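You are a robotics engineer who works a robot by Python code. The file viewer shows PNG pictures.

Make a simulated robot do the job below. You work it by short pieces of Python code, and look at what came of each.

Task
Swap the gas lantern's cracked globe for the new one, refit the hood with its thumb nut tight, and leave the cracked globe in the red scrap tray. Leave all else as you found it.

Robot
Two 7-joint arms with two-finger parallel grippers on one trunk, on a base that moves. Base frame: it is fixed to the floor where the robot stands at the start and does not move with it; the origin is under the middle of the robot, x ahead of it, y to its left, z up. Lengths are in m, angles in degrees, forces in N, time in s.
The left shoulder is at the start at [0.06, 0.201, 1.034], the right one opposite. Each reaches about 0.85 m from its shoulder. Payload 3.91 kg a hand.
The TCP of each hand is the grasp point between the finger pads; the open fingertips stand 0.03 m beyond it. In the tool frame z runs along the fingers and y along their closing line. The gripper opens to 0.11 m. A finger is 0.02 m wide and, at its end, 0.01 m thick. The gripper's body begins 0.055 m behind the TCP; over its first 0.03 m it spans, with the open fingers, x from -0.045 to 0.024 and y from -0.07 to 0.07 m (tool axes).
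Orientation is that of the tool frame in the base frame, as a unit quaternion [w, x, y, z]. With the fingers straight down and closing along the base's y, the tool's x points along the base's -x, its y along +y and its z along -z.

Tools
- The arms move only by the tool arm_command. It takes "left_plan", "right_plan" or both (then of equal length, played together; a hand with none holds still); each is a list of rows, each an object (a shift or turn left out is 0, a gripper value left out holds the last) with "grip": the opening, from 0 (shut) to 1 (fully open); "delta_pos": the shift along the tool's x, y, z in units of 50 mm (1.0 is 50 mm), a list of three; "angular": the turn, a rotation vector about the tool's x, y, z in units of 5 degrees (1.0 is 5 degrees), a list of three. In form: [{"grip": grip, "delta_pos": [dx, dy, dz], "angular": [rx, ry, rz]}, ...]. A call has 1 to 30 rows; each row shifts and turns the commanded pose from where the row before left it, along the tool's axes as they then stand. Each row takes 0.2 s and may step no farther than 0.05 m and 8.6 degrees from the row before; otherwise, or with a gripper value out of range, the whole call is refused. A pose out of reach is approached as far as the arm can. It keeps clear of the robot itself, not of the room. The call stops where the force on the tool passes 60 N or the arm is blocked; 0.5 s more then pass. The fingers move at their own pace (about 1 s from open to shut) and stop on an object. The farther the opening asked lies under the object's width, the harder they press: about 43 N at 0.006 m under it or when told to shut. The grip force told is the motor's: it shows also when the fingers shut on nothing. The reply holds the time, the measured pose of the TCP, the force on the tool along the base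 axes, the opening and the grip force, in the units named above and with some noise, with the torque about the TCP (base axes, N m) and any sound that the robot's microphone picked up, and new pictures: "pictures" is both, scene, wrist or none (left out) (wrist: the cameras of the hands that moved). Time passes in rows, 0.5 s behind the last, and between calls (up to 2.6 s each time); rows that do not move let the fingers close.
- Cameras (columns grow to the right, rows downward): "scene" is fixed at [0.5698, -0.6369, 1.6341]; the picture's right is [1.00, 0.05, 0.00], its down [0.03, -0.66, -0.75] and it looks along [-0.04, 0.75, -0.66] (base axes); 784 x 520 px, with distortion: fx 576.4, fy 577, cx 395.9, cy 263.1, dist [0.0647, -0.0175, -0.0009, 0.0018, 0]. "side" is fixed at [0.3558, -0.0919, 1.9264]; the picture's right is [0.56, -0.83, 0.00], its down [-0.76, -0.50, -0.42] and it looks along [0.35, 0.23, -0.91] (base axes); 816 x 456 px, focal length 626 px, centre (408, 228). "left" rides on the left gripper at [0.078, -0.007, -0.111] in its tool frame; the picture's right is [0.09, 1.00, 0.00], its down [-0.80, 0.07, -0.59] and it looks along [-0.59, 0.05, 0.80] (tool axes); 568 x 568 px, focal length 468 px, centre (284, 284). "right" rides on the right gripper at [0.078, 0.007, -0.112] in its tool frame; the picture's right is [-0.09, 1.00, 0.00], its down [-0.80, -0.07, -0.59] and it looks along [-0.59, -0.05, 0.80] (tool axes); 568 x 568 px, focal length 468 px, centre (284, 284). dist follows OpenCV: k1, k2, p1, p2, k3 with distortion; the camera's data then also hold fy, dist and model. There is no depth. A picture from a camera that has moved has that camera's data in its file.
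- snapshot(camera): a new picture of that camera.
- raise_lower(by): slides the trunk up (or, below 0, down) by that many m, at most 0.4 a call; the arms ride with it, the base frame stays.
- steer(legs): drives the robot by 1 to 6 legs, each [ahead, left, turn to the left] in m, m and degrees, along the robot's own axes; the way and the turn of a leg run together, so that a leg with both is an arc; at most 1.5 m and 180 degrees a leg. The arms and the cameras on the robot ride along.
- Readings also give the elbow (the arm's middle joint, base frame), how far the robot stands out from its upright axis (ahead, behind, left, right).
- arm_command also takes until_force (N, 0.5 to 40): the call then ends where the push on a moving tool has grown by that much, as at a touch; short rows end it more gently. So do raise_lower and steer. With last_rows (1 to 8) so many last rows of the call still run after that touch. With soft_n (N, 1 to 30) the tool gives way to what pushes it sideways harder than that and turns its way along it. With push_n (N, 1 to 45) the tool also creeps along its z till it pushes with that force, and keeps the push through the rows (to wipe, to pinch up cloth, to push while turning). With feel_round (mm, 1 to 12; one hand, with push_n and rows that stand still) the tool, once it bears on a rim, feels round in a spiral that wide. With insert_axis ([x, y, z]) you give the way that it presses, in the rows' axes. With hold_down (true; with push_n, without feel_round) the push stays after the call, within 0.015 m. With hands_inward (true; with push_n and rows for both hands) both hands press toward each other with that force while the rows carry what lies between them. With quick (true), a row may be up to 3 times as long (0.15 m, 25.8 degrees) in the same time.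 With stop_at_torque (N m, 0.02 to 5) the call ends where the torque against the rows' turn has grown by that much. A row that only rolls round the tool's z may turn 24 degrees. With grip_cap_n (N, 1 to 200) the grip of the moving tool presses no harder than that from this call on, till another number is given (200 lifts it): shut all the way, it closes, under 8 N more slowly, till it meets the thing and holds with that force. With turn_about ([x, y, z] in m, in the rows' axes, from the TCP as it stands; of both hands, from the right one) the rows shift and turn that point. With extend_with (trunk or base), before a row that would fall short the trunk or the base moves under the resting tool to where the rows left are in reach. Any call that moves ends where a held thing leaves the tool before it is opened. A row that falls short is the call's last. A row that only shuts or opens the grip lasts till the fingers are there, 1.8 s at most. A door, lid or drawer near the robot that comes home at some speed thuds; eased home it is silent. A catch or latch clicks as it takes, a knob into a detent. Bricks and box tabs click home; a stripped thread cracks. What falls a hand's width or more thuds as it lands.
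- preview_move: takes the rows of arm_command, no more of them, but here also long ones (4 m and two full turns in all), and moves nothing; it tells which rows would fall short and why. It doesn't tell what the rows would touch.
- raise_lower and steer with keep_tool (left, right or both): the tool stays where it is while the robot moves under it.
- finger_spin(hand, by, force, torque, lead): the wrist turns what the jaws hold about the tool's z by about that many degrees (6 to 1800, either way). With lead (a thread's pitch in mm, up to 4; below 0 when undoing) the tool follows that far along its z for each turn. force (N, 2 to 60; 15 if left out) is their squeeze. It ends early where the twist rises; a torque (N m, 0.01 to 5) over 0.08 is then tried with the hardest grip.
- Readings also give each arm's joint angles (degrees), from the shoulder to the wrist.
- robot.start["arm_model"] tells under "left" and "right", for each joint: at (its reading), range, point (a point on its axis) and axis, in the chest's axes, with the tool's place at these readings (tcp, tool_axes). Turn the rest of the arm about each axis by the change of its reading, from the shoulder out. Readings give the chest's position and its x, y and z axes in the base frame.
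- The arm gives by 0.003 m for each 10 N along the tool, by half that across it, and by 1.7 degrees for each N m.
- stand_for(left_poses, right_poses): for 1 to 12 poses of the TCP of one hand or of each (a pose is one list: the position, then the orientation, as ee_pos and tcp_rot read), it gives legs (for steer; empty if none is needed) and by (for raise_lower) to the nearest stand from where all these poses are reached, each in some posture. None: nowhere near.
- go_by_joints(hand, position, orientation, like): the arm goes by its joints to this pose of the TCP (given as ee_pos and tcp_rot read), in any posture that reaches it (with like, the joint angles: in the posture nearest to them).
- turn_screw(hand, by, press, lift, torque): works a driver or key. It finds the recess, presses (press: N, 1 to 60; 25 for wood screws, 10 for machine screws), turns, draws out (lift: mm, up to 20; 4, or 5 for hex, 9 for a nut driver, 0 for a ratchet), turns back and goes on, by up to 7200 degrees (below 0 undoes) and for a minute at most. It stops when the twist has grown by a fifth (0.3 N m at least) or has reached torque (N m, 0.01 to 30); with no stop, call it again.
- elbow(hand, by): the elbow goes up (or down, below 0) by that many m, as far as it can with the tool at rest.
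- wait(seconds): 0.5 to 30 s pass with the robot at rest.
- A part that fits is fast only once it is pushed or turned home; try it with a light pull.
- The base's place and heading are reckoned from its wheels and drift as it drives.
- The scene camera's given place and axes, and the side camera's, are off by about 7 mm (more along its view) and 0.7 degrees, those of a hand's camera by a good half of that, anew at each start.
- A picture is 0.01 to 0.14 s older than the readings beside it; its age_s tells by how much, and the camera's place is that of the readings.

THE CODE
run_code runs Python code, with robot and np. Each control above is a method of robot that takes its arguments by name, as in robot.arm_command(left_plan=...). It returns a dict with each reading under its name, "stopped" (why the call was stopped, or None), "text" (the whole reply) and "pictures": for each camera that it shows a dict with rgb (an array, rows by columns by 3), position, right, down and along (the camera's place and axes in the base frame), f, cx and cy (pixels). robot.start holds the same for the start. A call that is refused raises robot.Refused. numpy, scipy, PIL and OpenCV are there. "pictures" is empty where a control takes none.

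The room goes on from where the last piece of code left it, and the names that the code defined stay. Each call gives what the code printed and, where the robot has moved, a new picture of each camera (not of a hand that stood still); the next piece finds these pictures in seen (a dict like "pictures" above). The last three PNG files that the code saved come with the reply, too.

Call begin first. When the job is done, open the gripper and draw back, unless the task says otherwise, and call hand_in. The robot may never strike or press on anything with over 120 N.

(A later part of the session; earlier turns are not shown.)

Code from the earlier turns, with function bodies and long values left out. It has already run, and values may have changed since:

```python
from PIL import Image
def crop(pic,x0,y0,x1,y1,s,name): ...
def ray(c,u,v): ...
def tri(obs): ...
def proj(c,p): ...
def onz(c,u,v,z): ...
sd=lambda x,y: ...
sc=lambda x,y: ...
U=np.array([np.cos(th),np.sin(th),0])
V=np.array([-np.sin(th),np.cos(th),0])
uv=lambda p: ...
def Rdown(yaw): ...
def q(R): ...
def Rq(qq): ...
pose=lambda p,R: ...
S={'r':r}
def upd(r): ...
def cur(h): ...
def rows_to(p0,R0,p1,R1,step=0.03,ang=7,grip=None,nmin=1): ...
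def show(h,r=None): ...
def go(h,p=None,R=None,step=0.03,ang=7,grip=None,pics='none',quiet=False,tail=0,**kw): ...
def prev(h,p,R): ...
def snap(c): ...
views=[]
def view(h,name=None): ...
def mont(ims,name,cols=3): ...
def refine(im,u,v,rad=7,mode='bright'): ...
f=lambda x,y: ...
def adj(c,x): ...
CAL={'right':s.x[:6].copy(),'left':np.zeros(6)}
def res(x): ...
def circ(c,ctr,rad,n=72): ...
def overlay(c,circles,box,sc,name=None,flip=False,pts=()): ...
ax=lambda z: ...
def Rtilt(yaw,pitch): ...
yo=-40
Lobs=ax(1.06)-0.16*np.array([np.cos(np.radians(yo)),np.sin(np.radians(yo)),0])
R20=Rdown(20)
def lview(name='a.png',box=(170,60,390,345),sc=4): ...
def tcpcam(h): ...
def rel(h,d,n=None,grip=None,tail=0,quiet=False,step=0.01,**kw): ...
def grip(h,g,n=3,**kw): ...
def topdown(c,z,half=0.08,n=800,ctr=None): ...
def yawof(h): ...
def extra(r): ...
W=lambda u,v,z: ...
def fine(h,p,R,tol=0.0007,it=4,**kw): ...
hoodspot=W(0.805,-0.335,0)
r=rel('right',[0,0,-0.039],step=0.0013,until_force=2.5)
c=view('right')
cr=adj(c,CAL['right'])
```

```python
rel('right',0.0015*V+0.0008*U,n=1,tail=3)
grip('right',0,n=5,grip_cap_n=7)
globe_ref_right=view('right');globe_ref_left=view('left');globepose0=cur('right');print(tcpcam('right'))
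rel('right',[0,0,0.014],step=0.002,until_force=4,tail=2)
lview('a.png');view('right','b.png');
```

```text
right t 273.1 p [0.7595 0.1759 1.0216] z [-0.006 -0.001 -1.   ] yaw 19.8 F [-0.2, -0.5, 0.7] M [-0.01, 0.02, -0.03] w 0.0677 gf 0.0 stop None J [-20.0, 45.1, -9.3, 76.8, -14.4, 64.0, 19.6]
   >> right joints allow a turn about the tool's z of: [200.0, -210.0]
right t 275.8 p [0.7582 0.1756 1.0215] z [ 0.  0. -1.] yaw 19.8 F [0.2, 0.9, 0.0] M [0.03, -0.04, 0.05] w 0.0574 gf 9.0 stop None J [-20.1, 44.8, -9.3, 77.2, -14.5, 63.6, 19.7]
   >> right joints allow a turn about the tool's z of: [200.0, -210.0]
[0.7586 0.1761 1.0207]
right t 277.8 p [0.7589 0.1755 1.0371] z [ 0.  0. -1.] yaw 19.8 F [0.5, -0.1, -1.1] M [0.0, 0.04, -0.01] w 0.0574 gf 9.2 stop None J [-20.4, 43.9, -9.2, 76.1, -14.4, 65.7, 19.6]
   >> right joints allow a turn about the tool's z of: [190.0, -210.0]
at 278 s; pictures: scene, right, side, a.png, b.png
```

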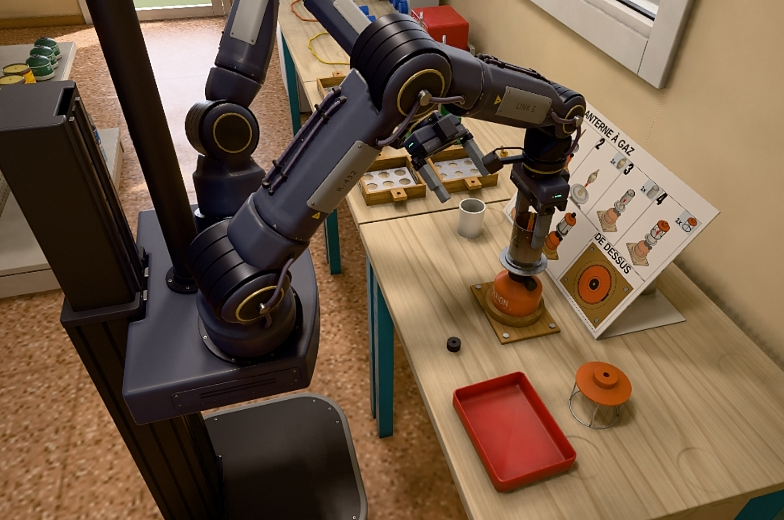

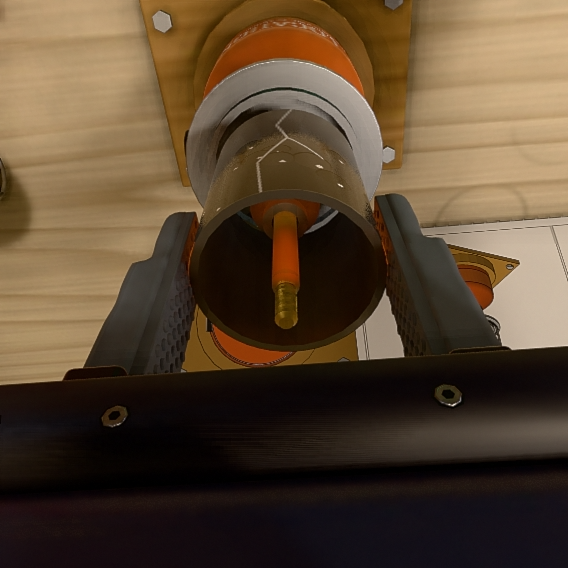

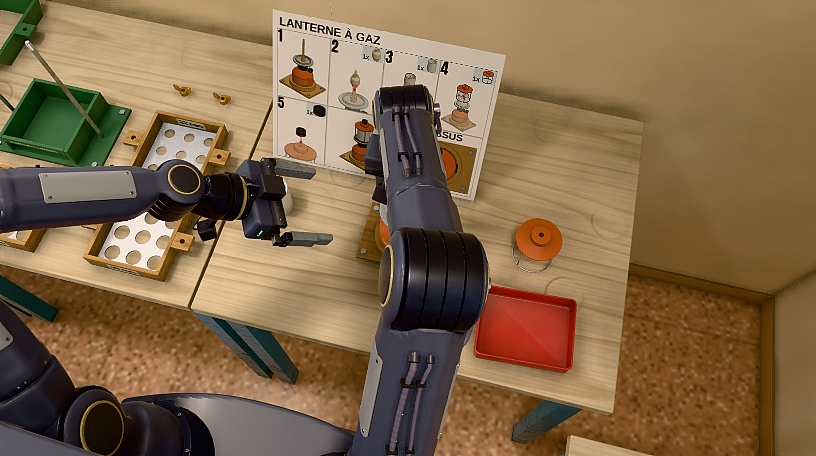

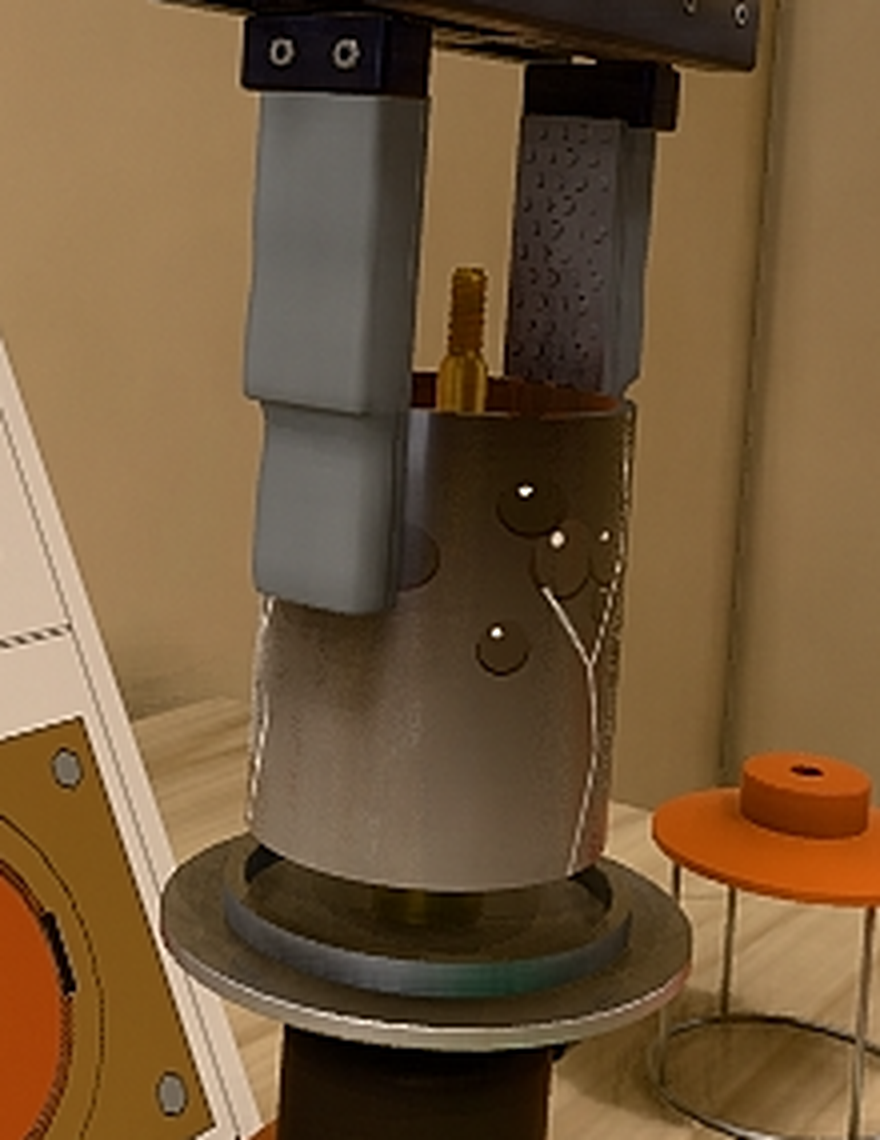

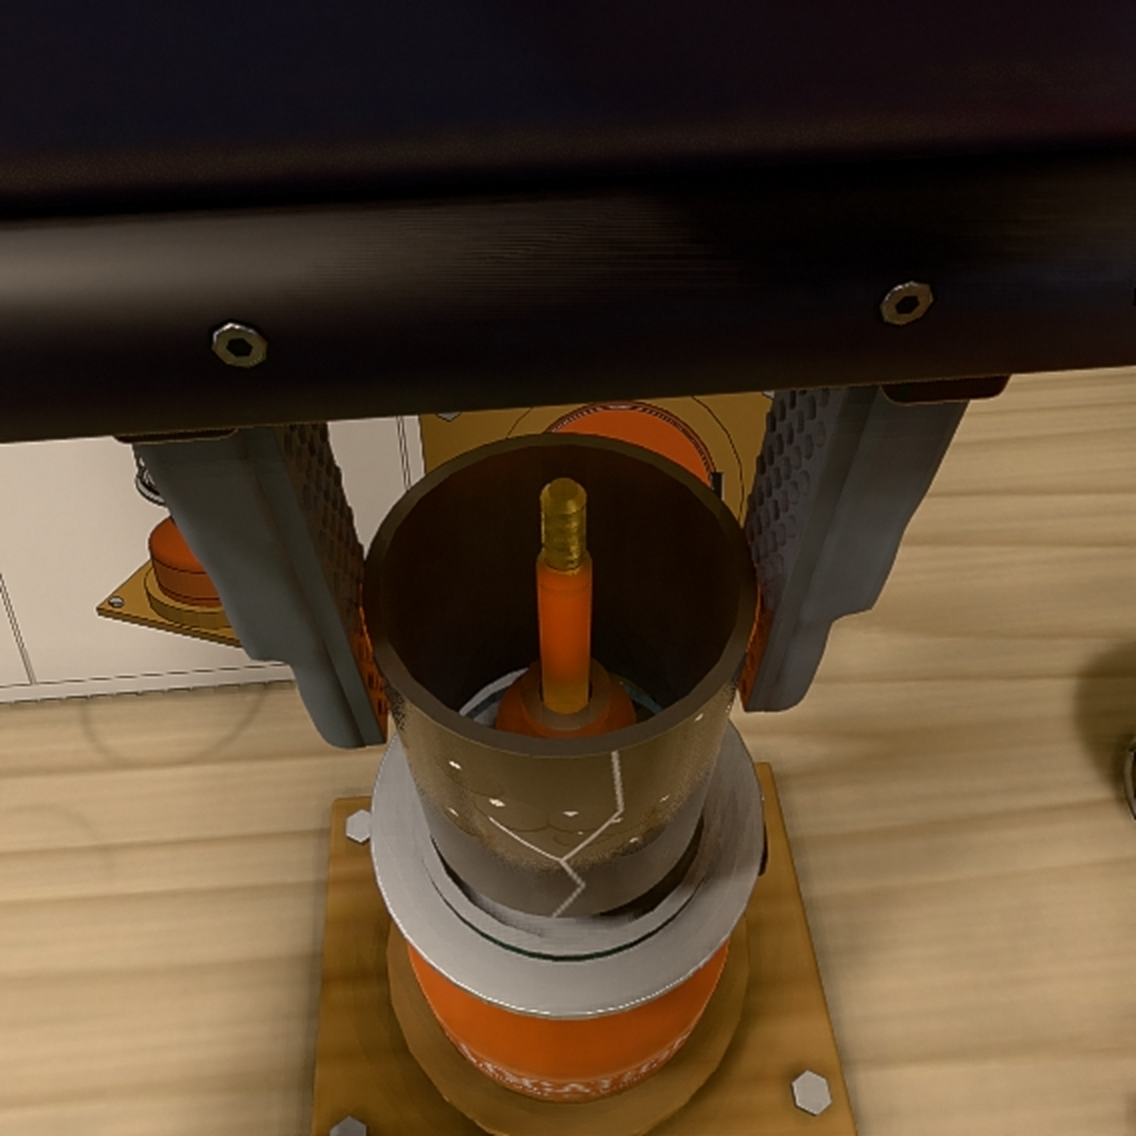

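```python
globe_l14_left,globe_l14_right=views[-2],views[-1]
r=rel('right',[0,0,0.045],step=0.004,until_force=3,tail=1)
lview('a.png')
if not r['stopped']:
    r=rel('right',[0,0,0.07],step=0.005,until_force=3,tail=1)
lview('b.png');
```

```text
right t 280.7 p [0.7585 0.1746 1.0822] z [ 0.  0. -1.] yaw 19.9 F [-0.1, -0.2, -0.2] M [0.04, 0.02, 0.01] w 0.0574 gf 8.5 stop None J [-21.9, 41.2, -9.0, 72.1, -14.1, 72.7, 19.3]
   >> right joints allow a turn about the tool's z of: [190.0, -210.0]
right t 284.1 p [0.7583 0.178  1.1529] z [ 0.002  0.    -1.   ] yaw 19.8 F [-0.9, 0.8, -0.6] M [0.0, 0.01, 0.04] w 0.0574 gf 9.5 stop None J [-23.9, 38.8, -8.6, 63.4, -13.9, 84.1, 18.6]
   >> right joints allow a turn about the tool's z of: [190.0, -210.0]
at 284 s; pictures: scene, right, side, a.png, b.png
```

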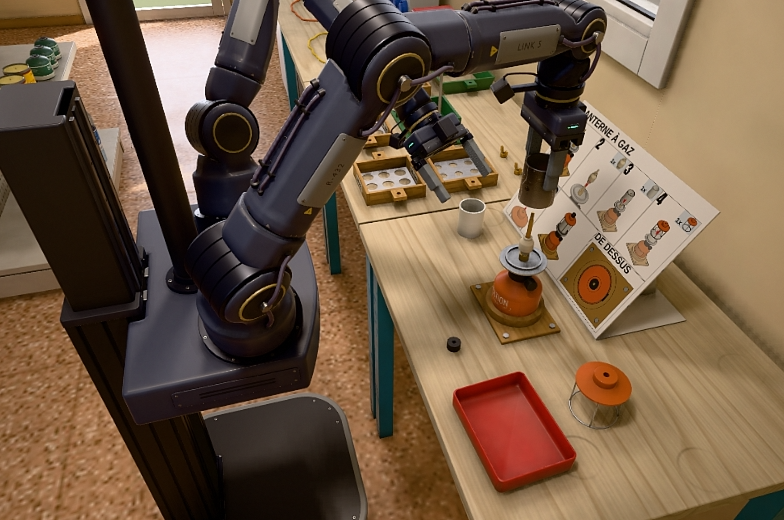

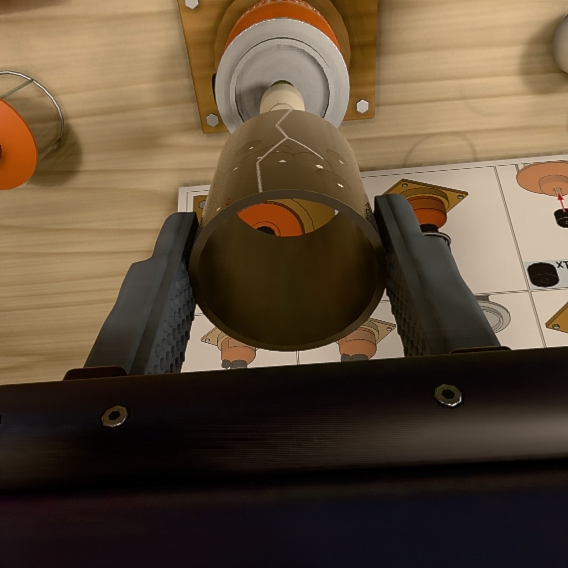

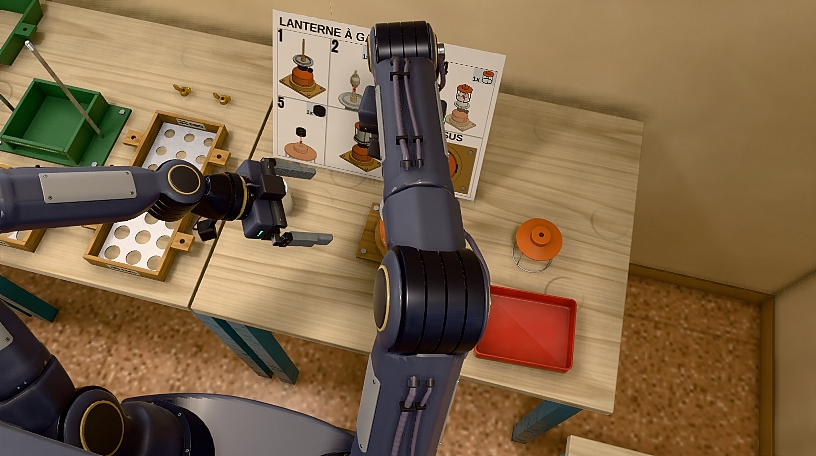

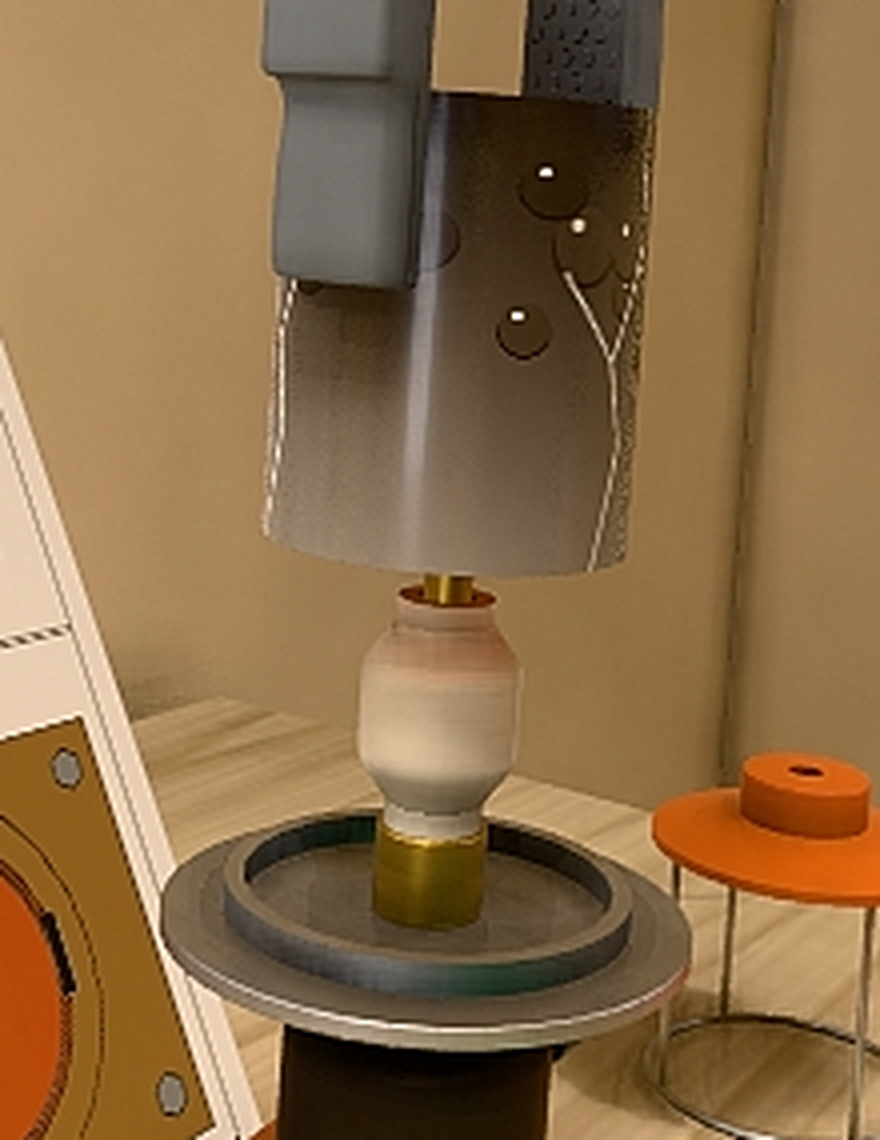

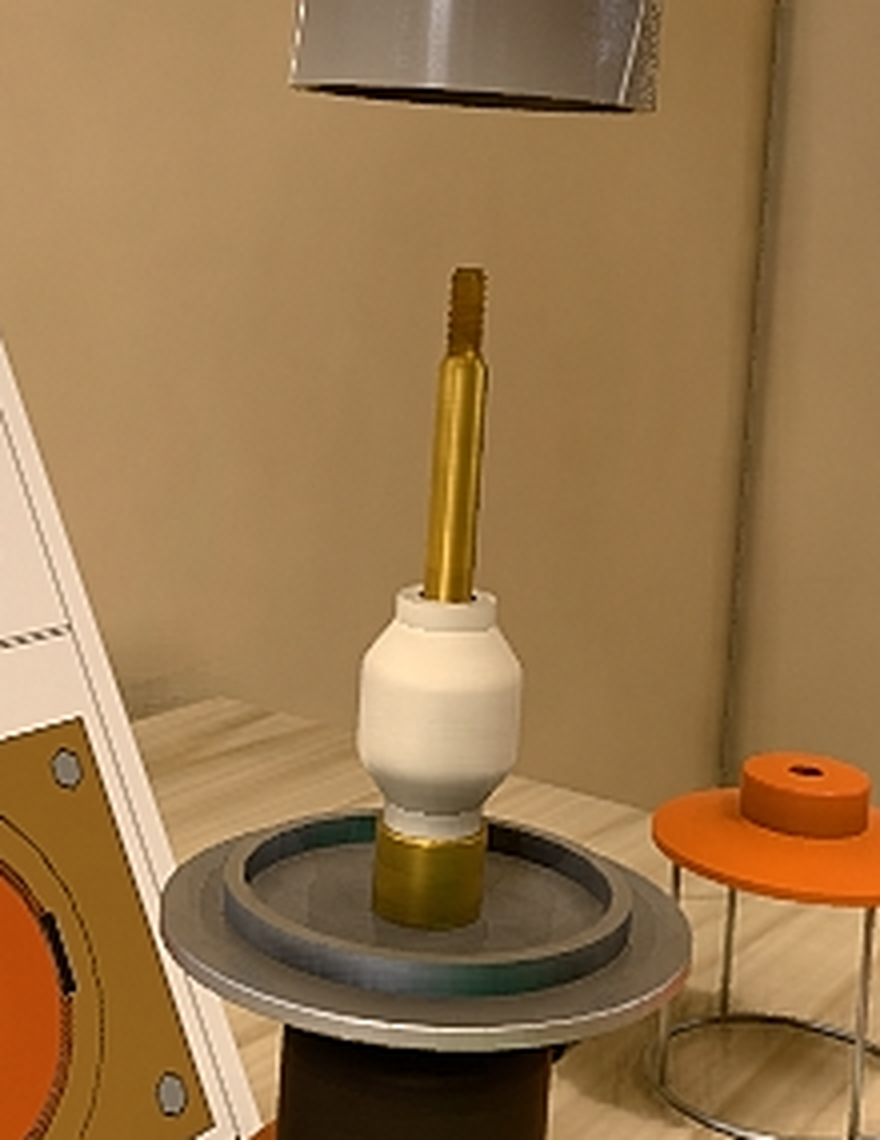

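```python
bare_left=views[-1]
trayspot=np.array([0.726,-0.111,0])
go('right',trayspot+[0,0,1.15],R20,step=0.015,quiet=True)
go('right',trayspot+[0,0,0.95],R20,step=0.015,tail=2)
c=view('right');overlay(adj(c,CAL['right']),[(trayspot+[0,0,0.823],.029)],(0,0,568,380),2,'a.png',flip=True);
```

```text
right t 292.3 p [ 0.7247 -0.1088  0.9489] z [-0.     0.002 -1.   ] yaw 19.8 F [-0.2, -0.6, -1.0] M [0.0, 0.0, -0.02] w 0.0574 gf 8.9 stop None J [7.0, 28.1, -18.6, 104.0, -14.6, 42.0, -13.2]
   >> right joints allow a turn about the tool's z of: [250.0, -180.0]
at 292 s; pictures: scene, right, side, a.png
```

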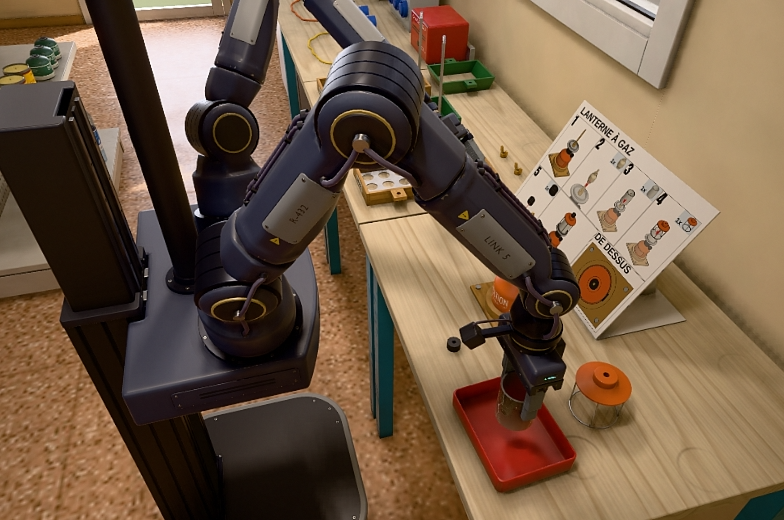

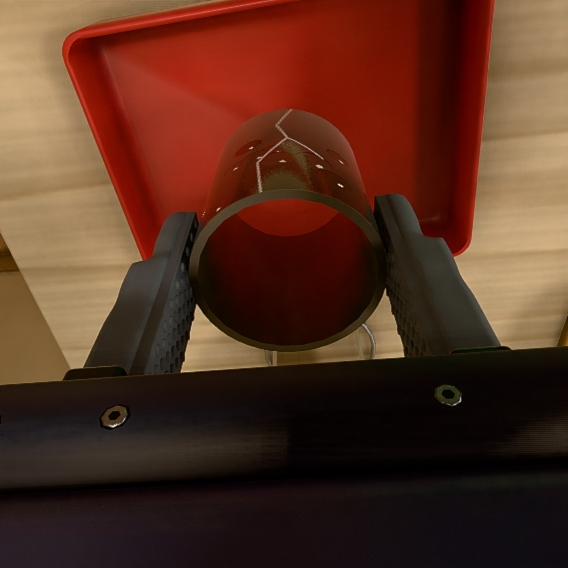

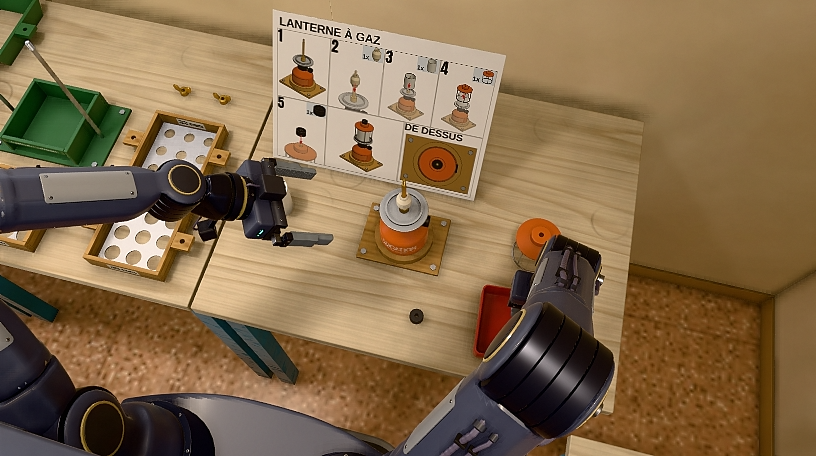

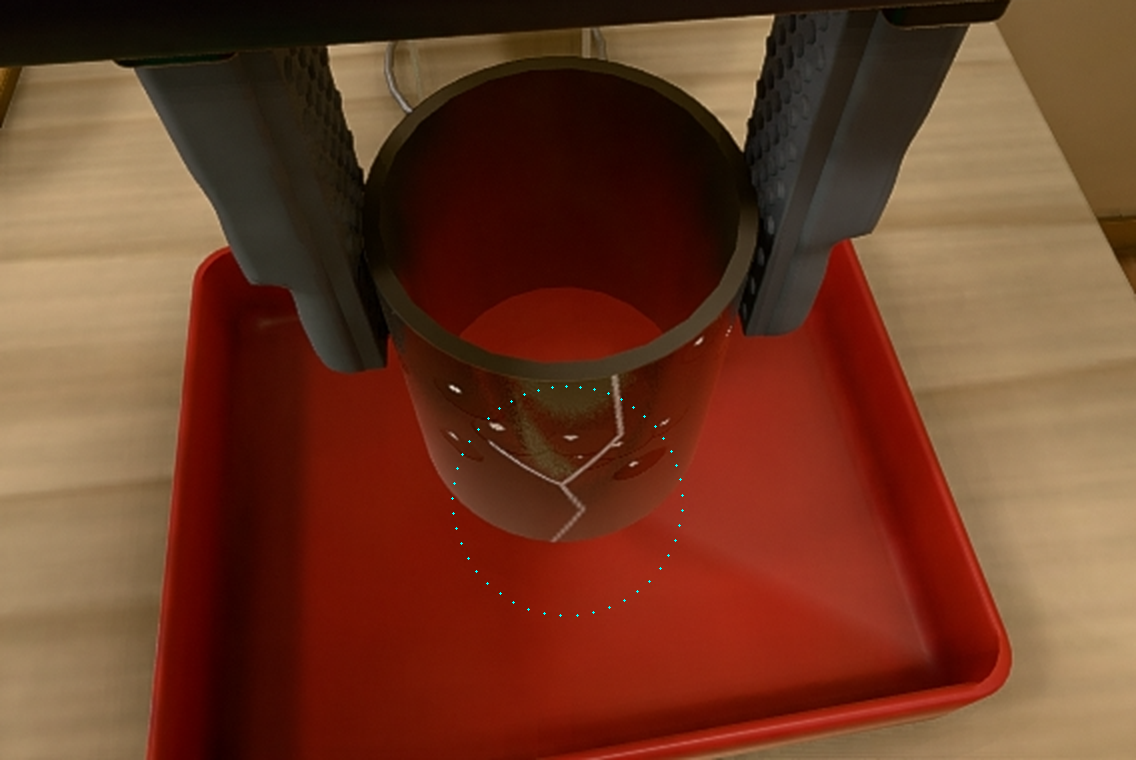

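```python
rel('right',[0,0,-0.042],step=0.006,until_force=2.5,tail=1)
r=rel('right',[0,0,-0.024],step=0.0008,until_force=2)
if r['stopped']:
    print('globe bottom offset',cur('right')[0][2])
    grip('right',0.75,n=2)
    rel('right',[0,0,0.07],step=0.01)
```

```text
right t 294.5 p [ 0.7261 -0.1093  0.9073] z [-0.     0.002 -1.   ] yaw 19.8 F [0.1, 1.3, -0.9] M [-0.03, 0.01, 0.0] w 0.0574 gf 8.5 stop None J [9.3, 33.7, -18.2, 104.4, -14.1, 35.7, -13.4]
   >> right joints allow a turn about the tool's z of: [250.0, -190.0]
right t 298.6 p [ 0.7264 -0.1097  0.8957] z [ 0.  0. -1.] yaw 19.8 F [-0.3, 0.9, 0.1] M [-0.03, 0.0, -0.01] w 0.0574 gf 8.5 stop stopped in row 18 (right hand): the force on the tool changed by as much as was asked; the commanded pose now lies on the row's line, as far along as the tool got J [10.1, 35.5, -18.1, 104.3, -14.0, 33.9, -13.6]
   >> right joints allow a turn about the tool's z of: [250.0, -190.0]
   >> stopped in row 18 (right hand): the force on the tool changed by as much as was asked; the commanded pose now lies on the row's line, as far along as the tool got
globe bottom offset 0.8957
right t 299.7 p [ 0.7264 -0.1098  0.8959] z [-0.002  0.002 -1.   ] yaw 19.8 F [0.4, -0.3, 0.4] M [0.0, 0.01, 0.0] w 0.0825 gf 0.1 stop None J [10.1, 35.5, -18.1, 104.2, -14.0, 34.0, -13.6]
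   >> right joints allow a turn about the tool's z of: [250.0, -190.0]
right t 301.7 p [ 0.726  -0.1095  0.966 ] z [ 0.  0. -1.] yaw 19.8 F [1.3, 0.6, -1.4] M [0.02, 0.01, 0.0] w 0.0825 gf 0.1 stop None J [6.1, 25.9, -18.6, 103.5, -14.9, 44.8, -12.8]
   >> right joints allow a turn about the tool's z of: [250.0, -180.0]
at 302 s; pictures: scene, right, side
```

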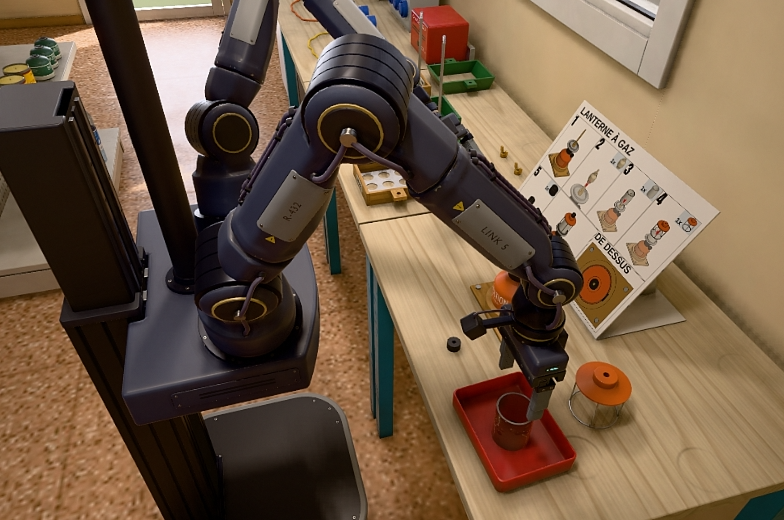

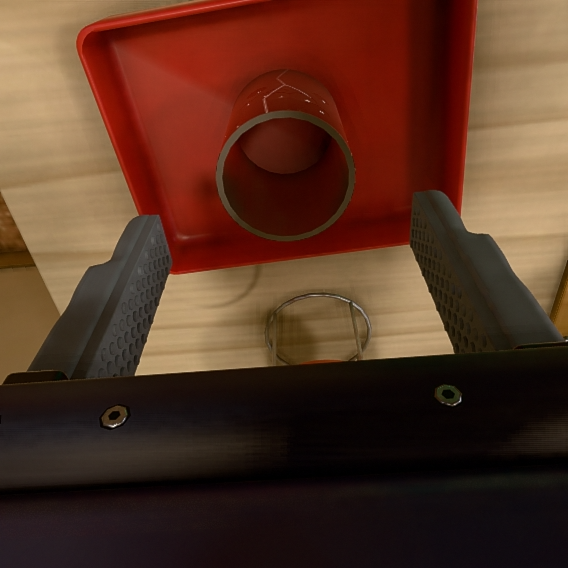

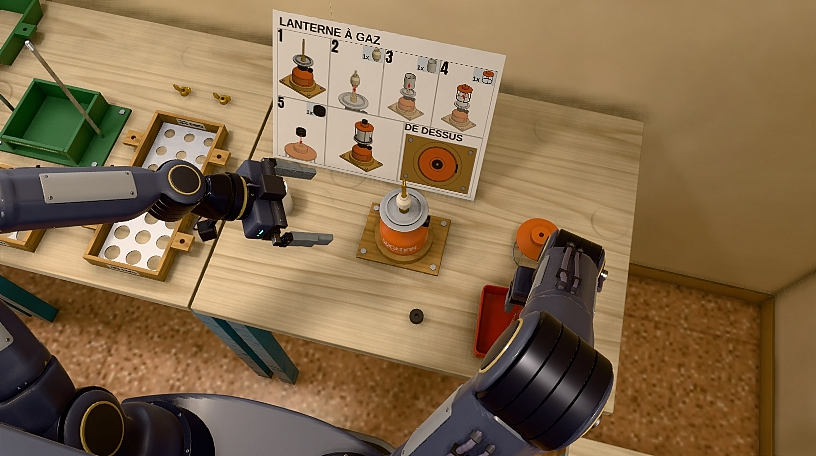

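```python
go('right',trayspot+[0,0,1.16],R20,quiet=True)
go('left',Lobs+[-0.04,0.08,0.12],Rtilt(yo,30),quiet=True)
Lpark=np.array([0.42,0.55,1.30])
go('left',Lpark,Rdown(20))
G=np.array([0.6815,0.4247,0])
go('right',W(0.68,-0.05,1.16),R20)
prev('right',G+[0,0,1.16],R20)
prev('right',G+[0,0,1.0],R20)
prev('right',G+[0,0,0.89],R20)
```

```text
left t 307.5 p [0.4201 0.548  1.2994] z [ 0.003 -0.004 -1.   ] yaw 19.9 F [0.2, 0.4, -0.9] M [-0.02, 0.0, -0.01] w 0.1101 gf 0.1 stop None J [2.7, -1.6, 0.7, 76.2, -20.3, 103.7, -6.7]
   >> left joints allow a turn about the tool's z of: [160.0, -170.0]
right t 310.7 p [0.6559 0.1812 1.1591] z [-0.004 -0.003 -1.   ] yaw 20.3 F [-0.4, -0.3, -0.2] M [0.01, -0.01, 0.03] w 0.0825 gf 0.0 stop None J [-29.6, 27.0, -2.3, 83.5, -16.9, 79.7, 31.1]
   >> right joints allow a turn about the tool's z of: [200.0, -220.0]
right hand would fall short: row 5 (row 5: joint 4 at its end (1 is at the shoulder); short by 0.016 m and 0.0 degrees; no clear posture reaches the last pose from here; it does with the base 0.1 m ahead and 0.0 to the left; it does with the tool turned by [28.0, 10.0, 0.0] degrees about the base axes; with extend_with the robot looks for a place from which the rows are in reach)
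every row is in reach
every row is in reach
at 311 s; pictures: scene, right, left, side
```

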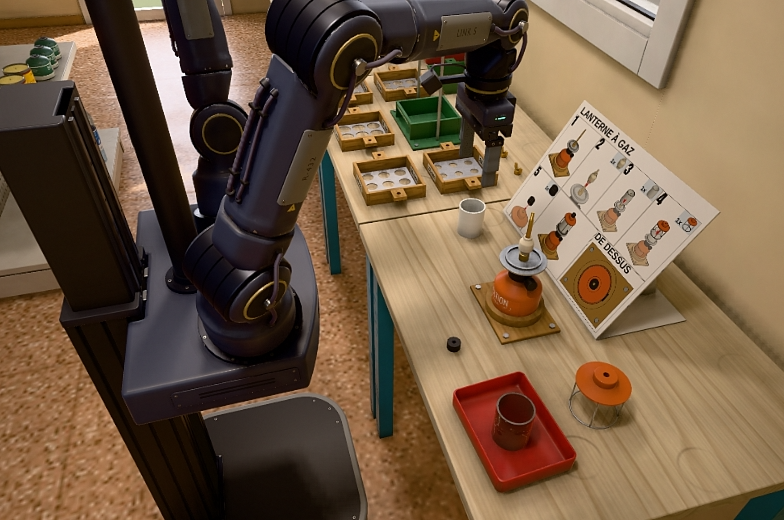

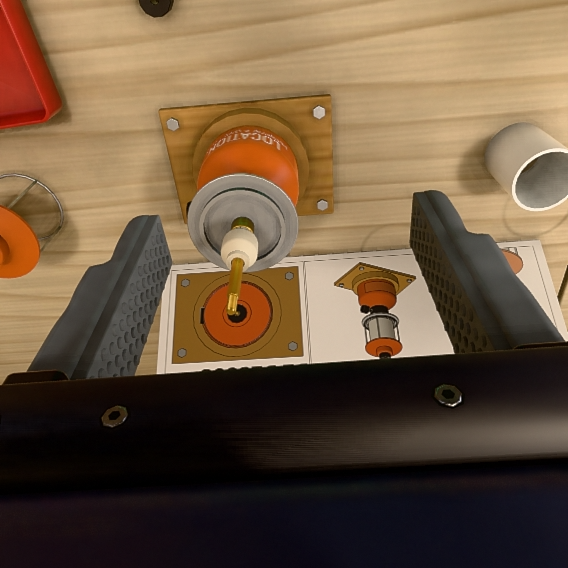

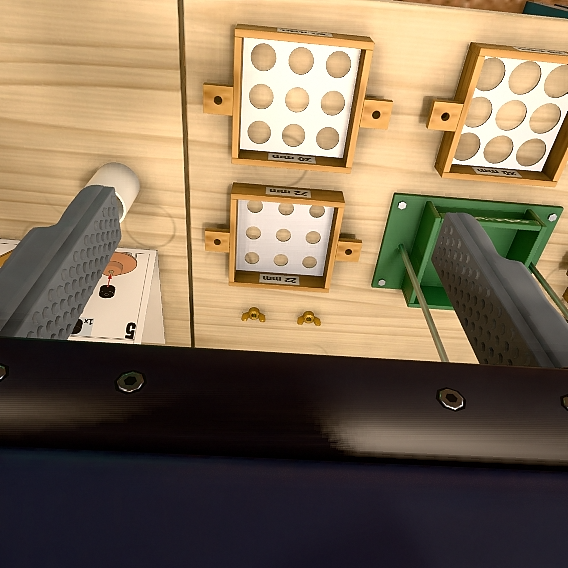

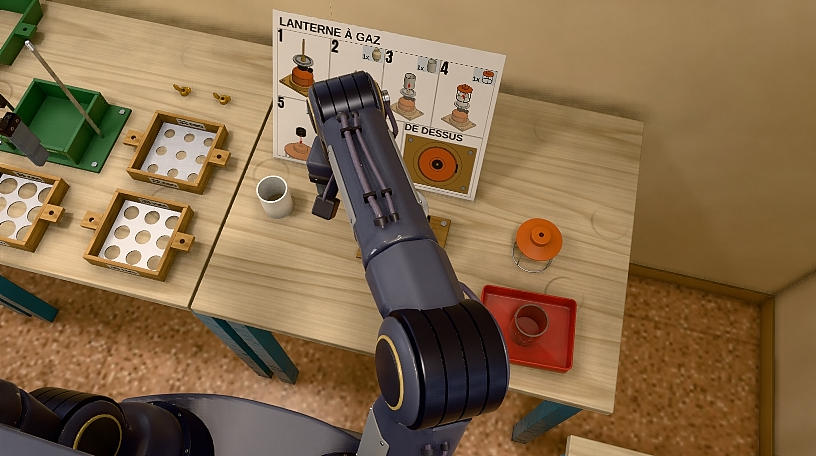

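```python
g0=view('right')
go('right',W(0.69,0.09,1.10),R20,quiet=True)
go('right',G+[0,0,0.98],R20,step=0.02,tail=2);print(S['r']['right_elbow'])
upd(robot.wait(seconds=0.6))
g1=view('right')
overlay(adj(g1,CAL['right']),[(G+[0,0,0.890],.029),(G+[0,0,0.8195],.029)],(170,0,410,260),4,'a.png',flip=True);
```

```text
right t 314.8 p [0.6787 0.4251 0.9774] z [ 0.002 -0.002 -1.   ] yaw 19.9 F [0.0, -0.7, -0.7] M [0.0, 0.0, -0.01] w 0.0825 gf 0.1 stop None J [-35.9, 75.9, -0.9, 39.8, -15.9, 76.6, 40.6]
   >> right joints allow a turn about the tool's z of: [140.0, -220.0]
[0.5244, 0.1607, 1.2592]
at 315 s; pictures: scene, right, side, a.png
```

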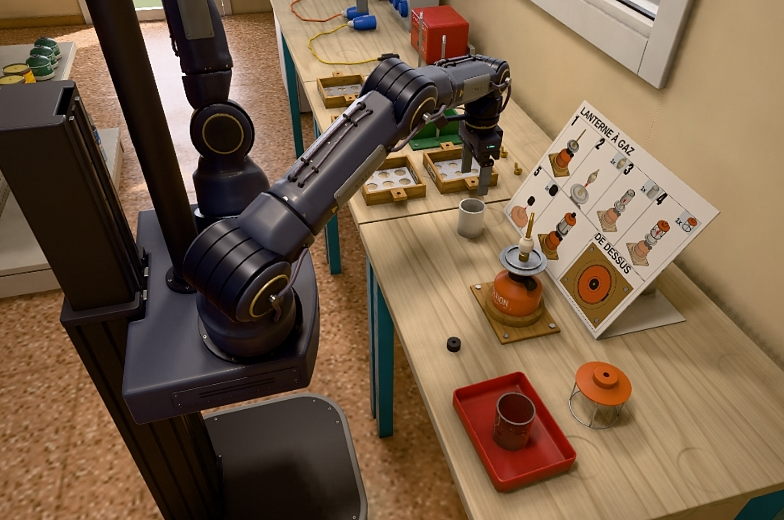

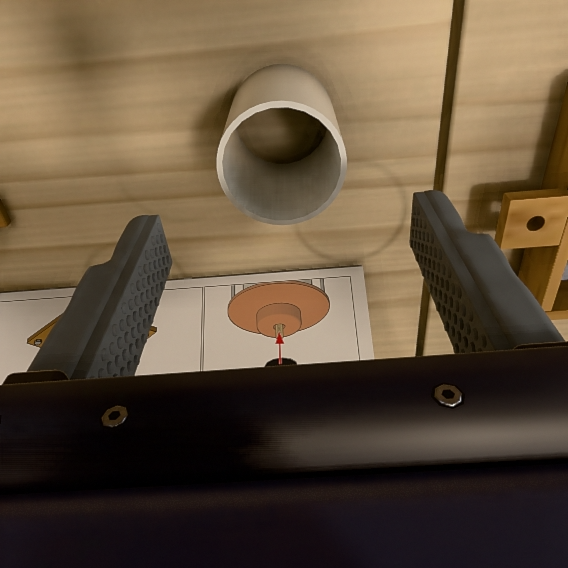

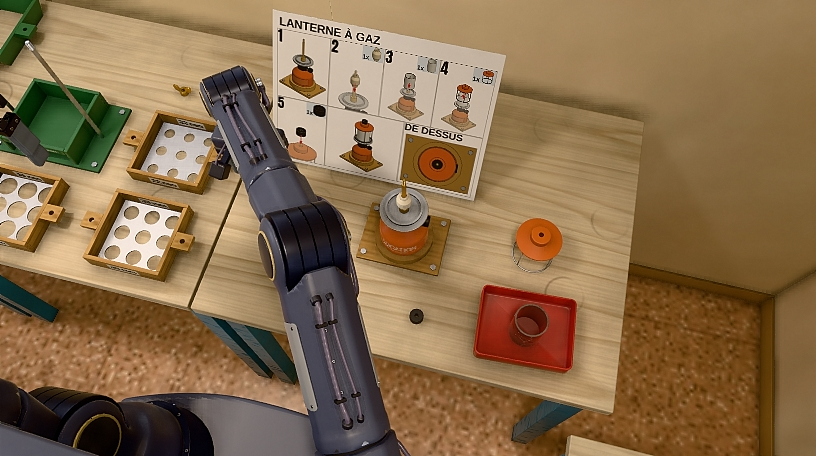

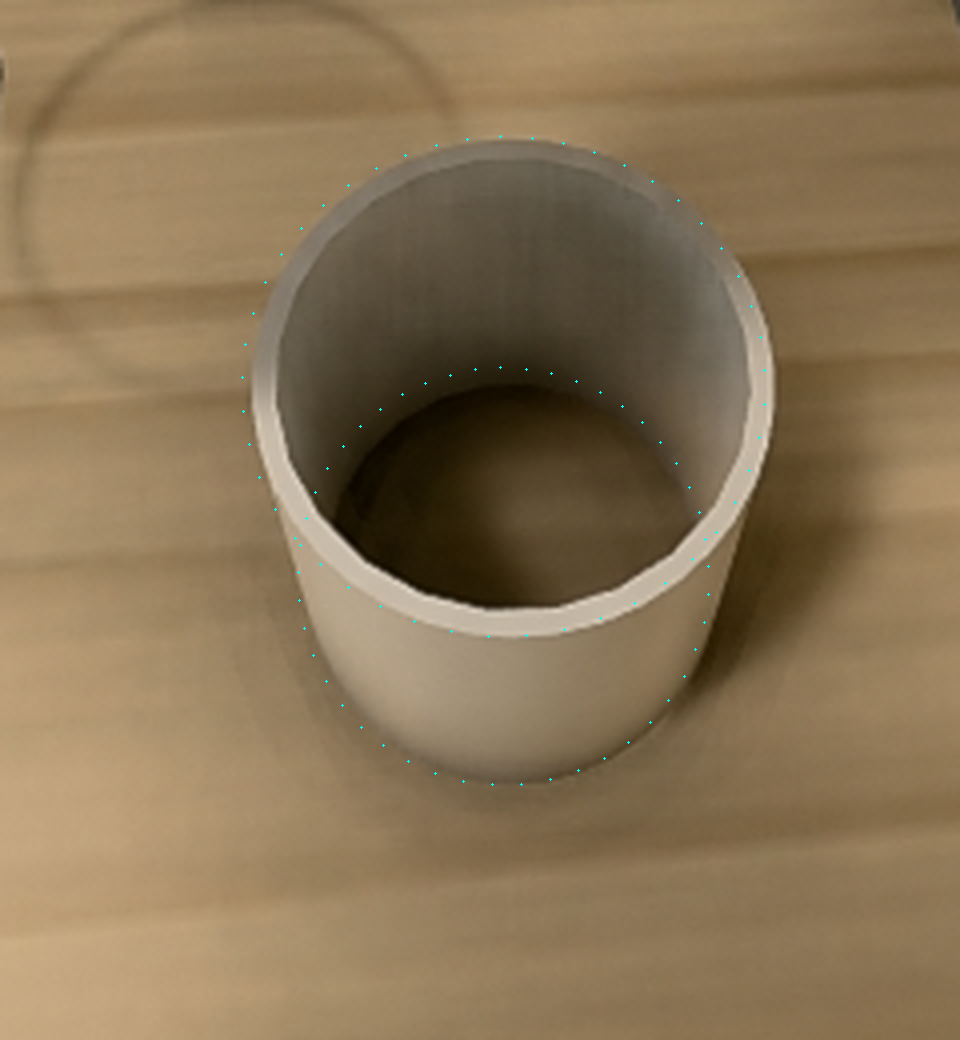

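```python
G=G-0.0011*V
go('right',G+[0,0,0.935],R20,step=0.01,quiet=True,tail=2)
fine('right',G+[0,0,0.935],R20,tol=0.001,it=2)
rel('right',[0,0,0.8917-cur('right')[0][2]],step=0.004,until_force=3,tail=2)
fine('right',G+[0,0,0.8917],R20,tol=0.0008,it=3)
g2=view('right')
def side_by(c1,c2,box,sc,name):
    ims=[np.array(Image.fromarray(c['rgb']).crop(box).resize((int((box[2]-box[0])*sc),int((box[3]-box[1])*sc)),Image.LANCZOS))[::-1,::-1] for c in (c1,c2)]
    ims.append(((ims[0].astype(int)+ims[1])//2).astype(np.uint8));mont(ims,name,3)
side_by(g2,globe_ref_right,(160,70,420,380),2.4,'a.png')
```

```text
right t 318.8 p [0.6817 0.4229 0.9348] z [ 0.002 -0.002 -1.   ] yaw 19.9 F [-0.6, -0.8, 0.2] M [0.0, 0.0, -0.02] w 0.0825 gf 0.1 stop None J [-34.7, 78.8, -1.3, 41.8, -16.1, 71.5, 40.6]
right t 321.6 p [0.6815 0.4231 0.8927] z [ 0.002 -0.002 -1.   ] yaw 19.9 F [0.0, -0.2, 0.0] M [-0.01, -0.01, 0.01] w 0.0825 gf 0.1 stop None J [-33.6, 82.7, -1.8, 41.6, -16.3, 67.7, 40.6]
   >> right joints allow a turn about the tool's z of: [140.0, -220.0]
right t 325.1 p [0.6817 0.4249 0.8908] z [ 0.002 -0.002 -1.   ] yaw 19.9 F [-0.1, 0.2, -0.2] M [0.02, 0.0, 0.0] w 0.0825 gf 0.0 stop None J [-33.7, 83.1, -1.8, 41.2, -16.3, 67.6, 40.6]
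   >> right joints allow a turn about the tool's z of: [140.0, -220.0]
at 325 s; pictures: scene, right, side, a.png
```

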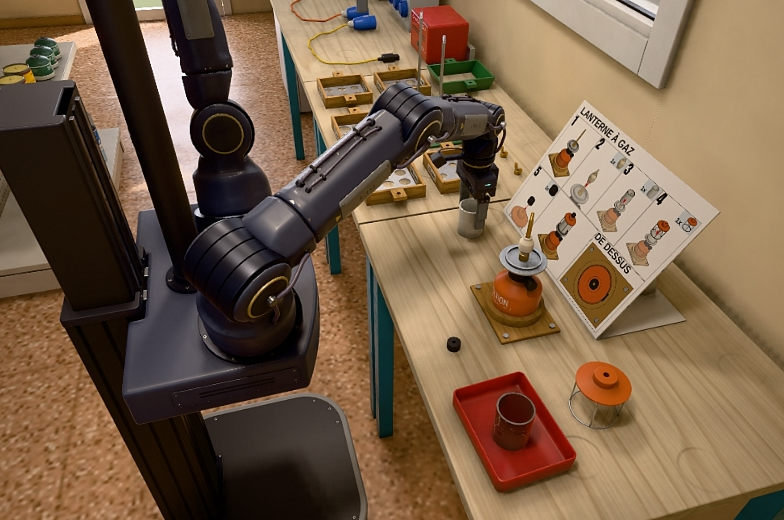

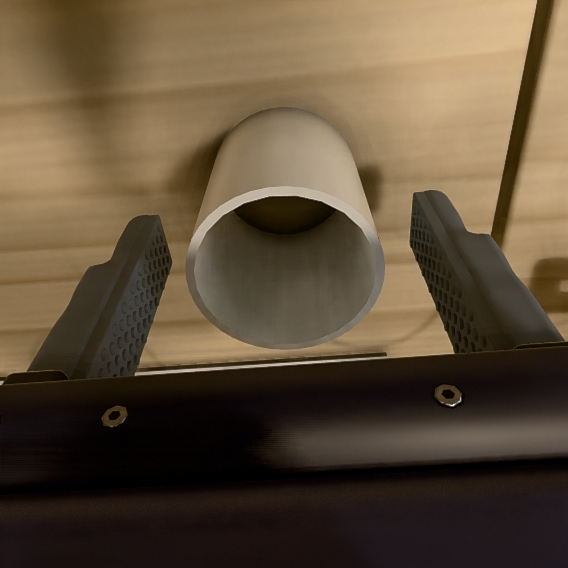

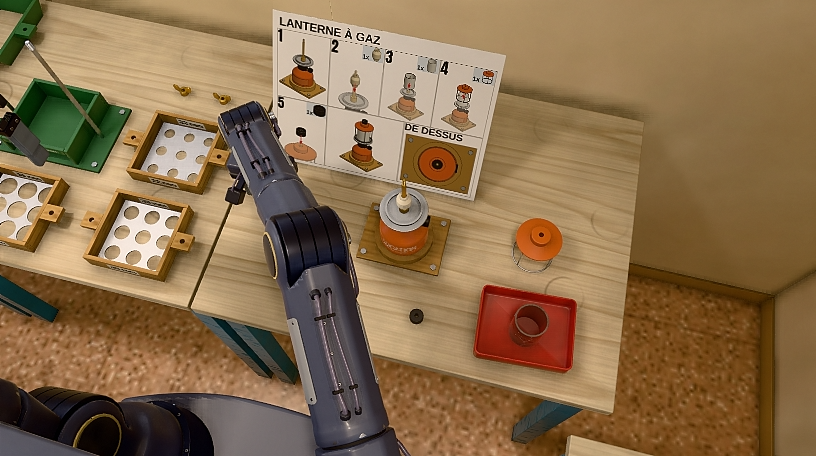

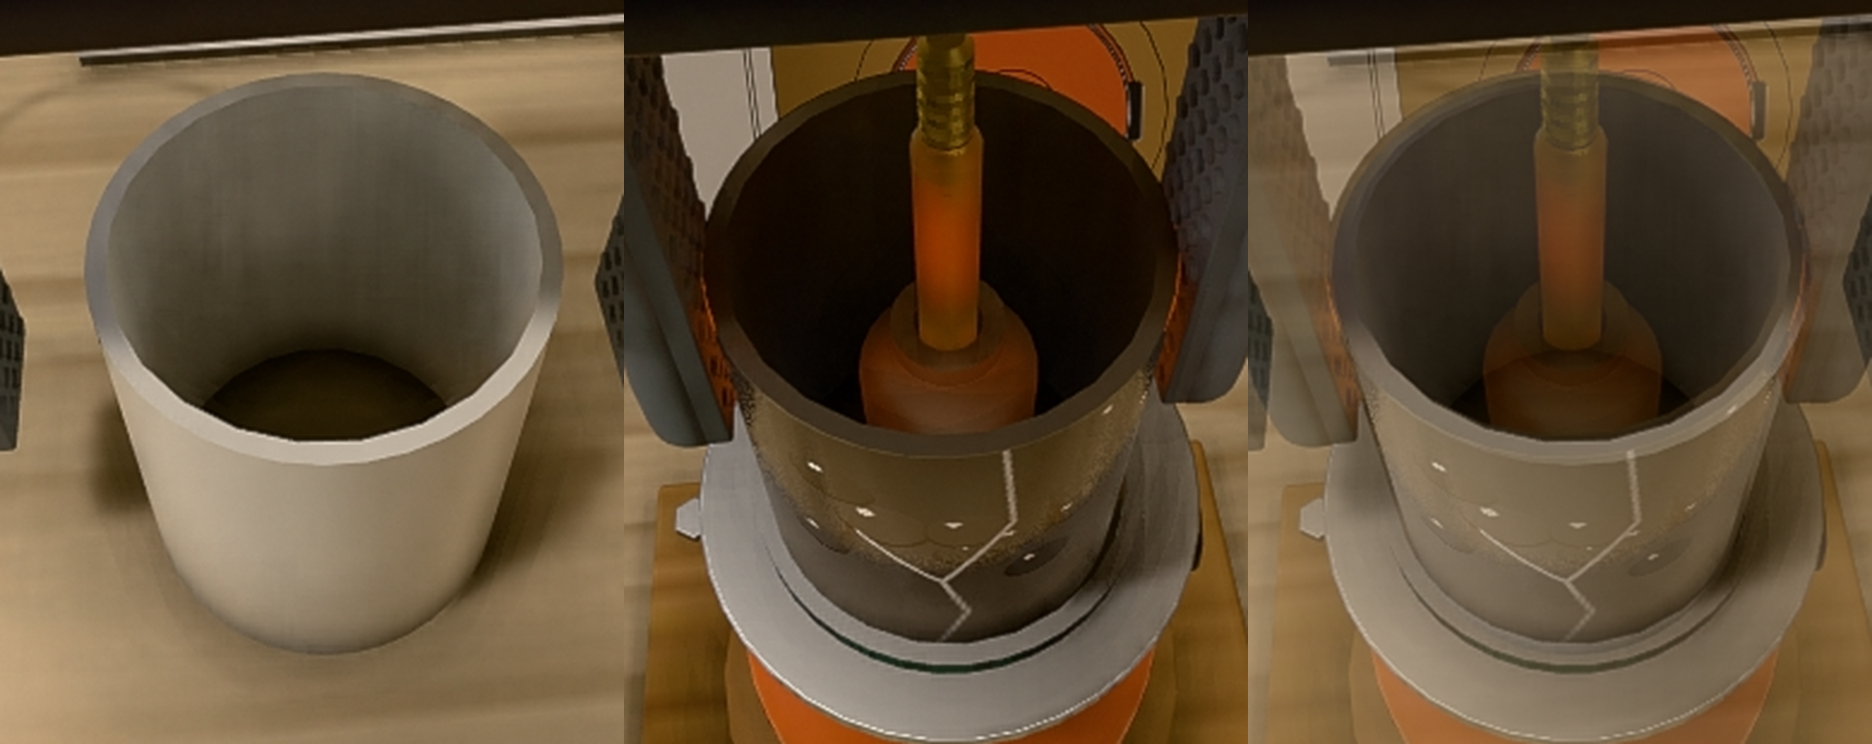

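```python
grip('right',0.60,n=1,grip_cap_n=7)
grip('right',0,n=5,grip_cap_n=7)
grip('right',0,n=2,grip_cap_n=10)
newpose0=cur('right');print(tcpcam('right'))
rel('right',[0,0,0.02],step=0.004,until_force=4,tail=1)
rel('right',[0,0,0.08],step=0.01,quiet=True)
go('right',W(0.72,0.08,1.10),R20,step=0.015,quiet=True)
go('right',W(0.73,0.02,1.16),R20,step=0.015,quiet=True)
go('right',ax(1.16),R20,step=0.015,tail=2)
g3=view('right');side_by(g3,globe_l14_right,(160,70,420,380),2.4,'a.png')
```

```text
right t 327.3 p [0.6815 0.4248 0.8932] z [-0.002 -0.    -1.   ] yaw 19.8 F [-0.3, 0.2, 0.4] M [0.02, -0.01, 0.03] w 0.0653 gf 0.0 stop None J [-33.6, 83.1, -1.7, 41.1, -16.2, 67.8, 40.5]
   >> right joints allow a turn about the tool's z of: [140.0, -220.0]
right t 329.7 p [0.6828 0.4248 0.8904] z [-0.004 -0.003 -1.   ] yaw 19.8 F [0.5, -0.6, 0.8] M [0.01, 0.0, 0.0] w 0.0568 gf 5.4 stop None J [-33.5, 83.3, -1.6, 40.7, -16.1, 68.1, 40.3]
   >> right joints allow a turn about the tool's z of: [140.0, -220.0]
right t 330.4 p [0.6826 0.425  0.8904] z [-0.004 -0.003 -1.   ] yaw 19.8 F [-0.7, 0.2, 0.6] M [-0.01, -0.01, 0.0] w 0.0565 gf 12.2 stop None J [-33.5, 83.4, -1.6, 40.6, -16.1, 68.2, 40.4]
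   >> right joints allow a turn about the tool's z of: [140.0, -220.0]
[0.6839 0.4238 0.8894]
right t 331.8 p [0.6815 0.4246 0.9103] z [-0.006 -0.001 -1.   ] yaw 19.8 F [-0.1, 0.7, -0.4] M [-0.03, 0.04, -0.03] w 0.0565 gf 12.5 stop None J [-34.0, 81.7, -1.5, 40.4, -15.9, 70.1, 40.3]
   >> right joints allow a turn about the tool's z of: [140.0, -220.0]
right t 340.4 p [0.7598 0.1736 1.1592] z [ 0.001  0.006 -1.   ] yaw 19.8 F [-0.5, 0.1, -0.2] M [0.04, -0.04, -0.02] w 0.0565 gf 11.9 stop None J [-21.5, 38.2, -4.4, 62.7, -16.2, 85.3, 19.6]
   >> right joints allow a turn about the tool's z of: [190.0, -210.0]
at 340 s; pictures: scene, right, side, a.png
```

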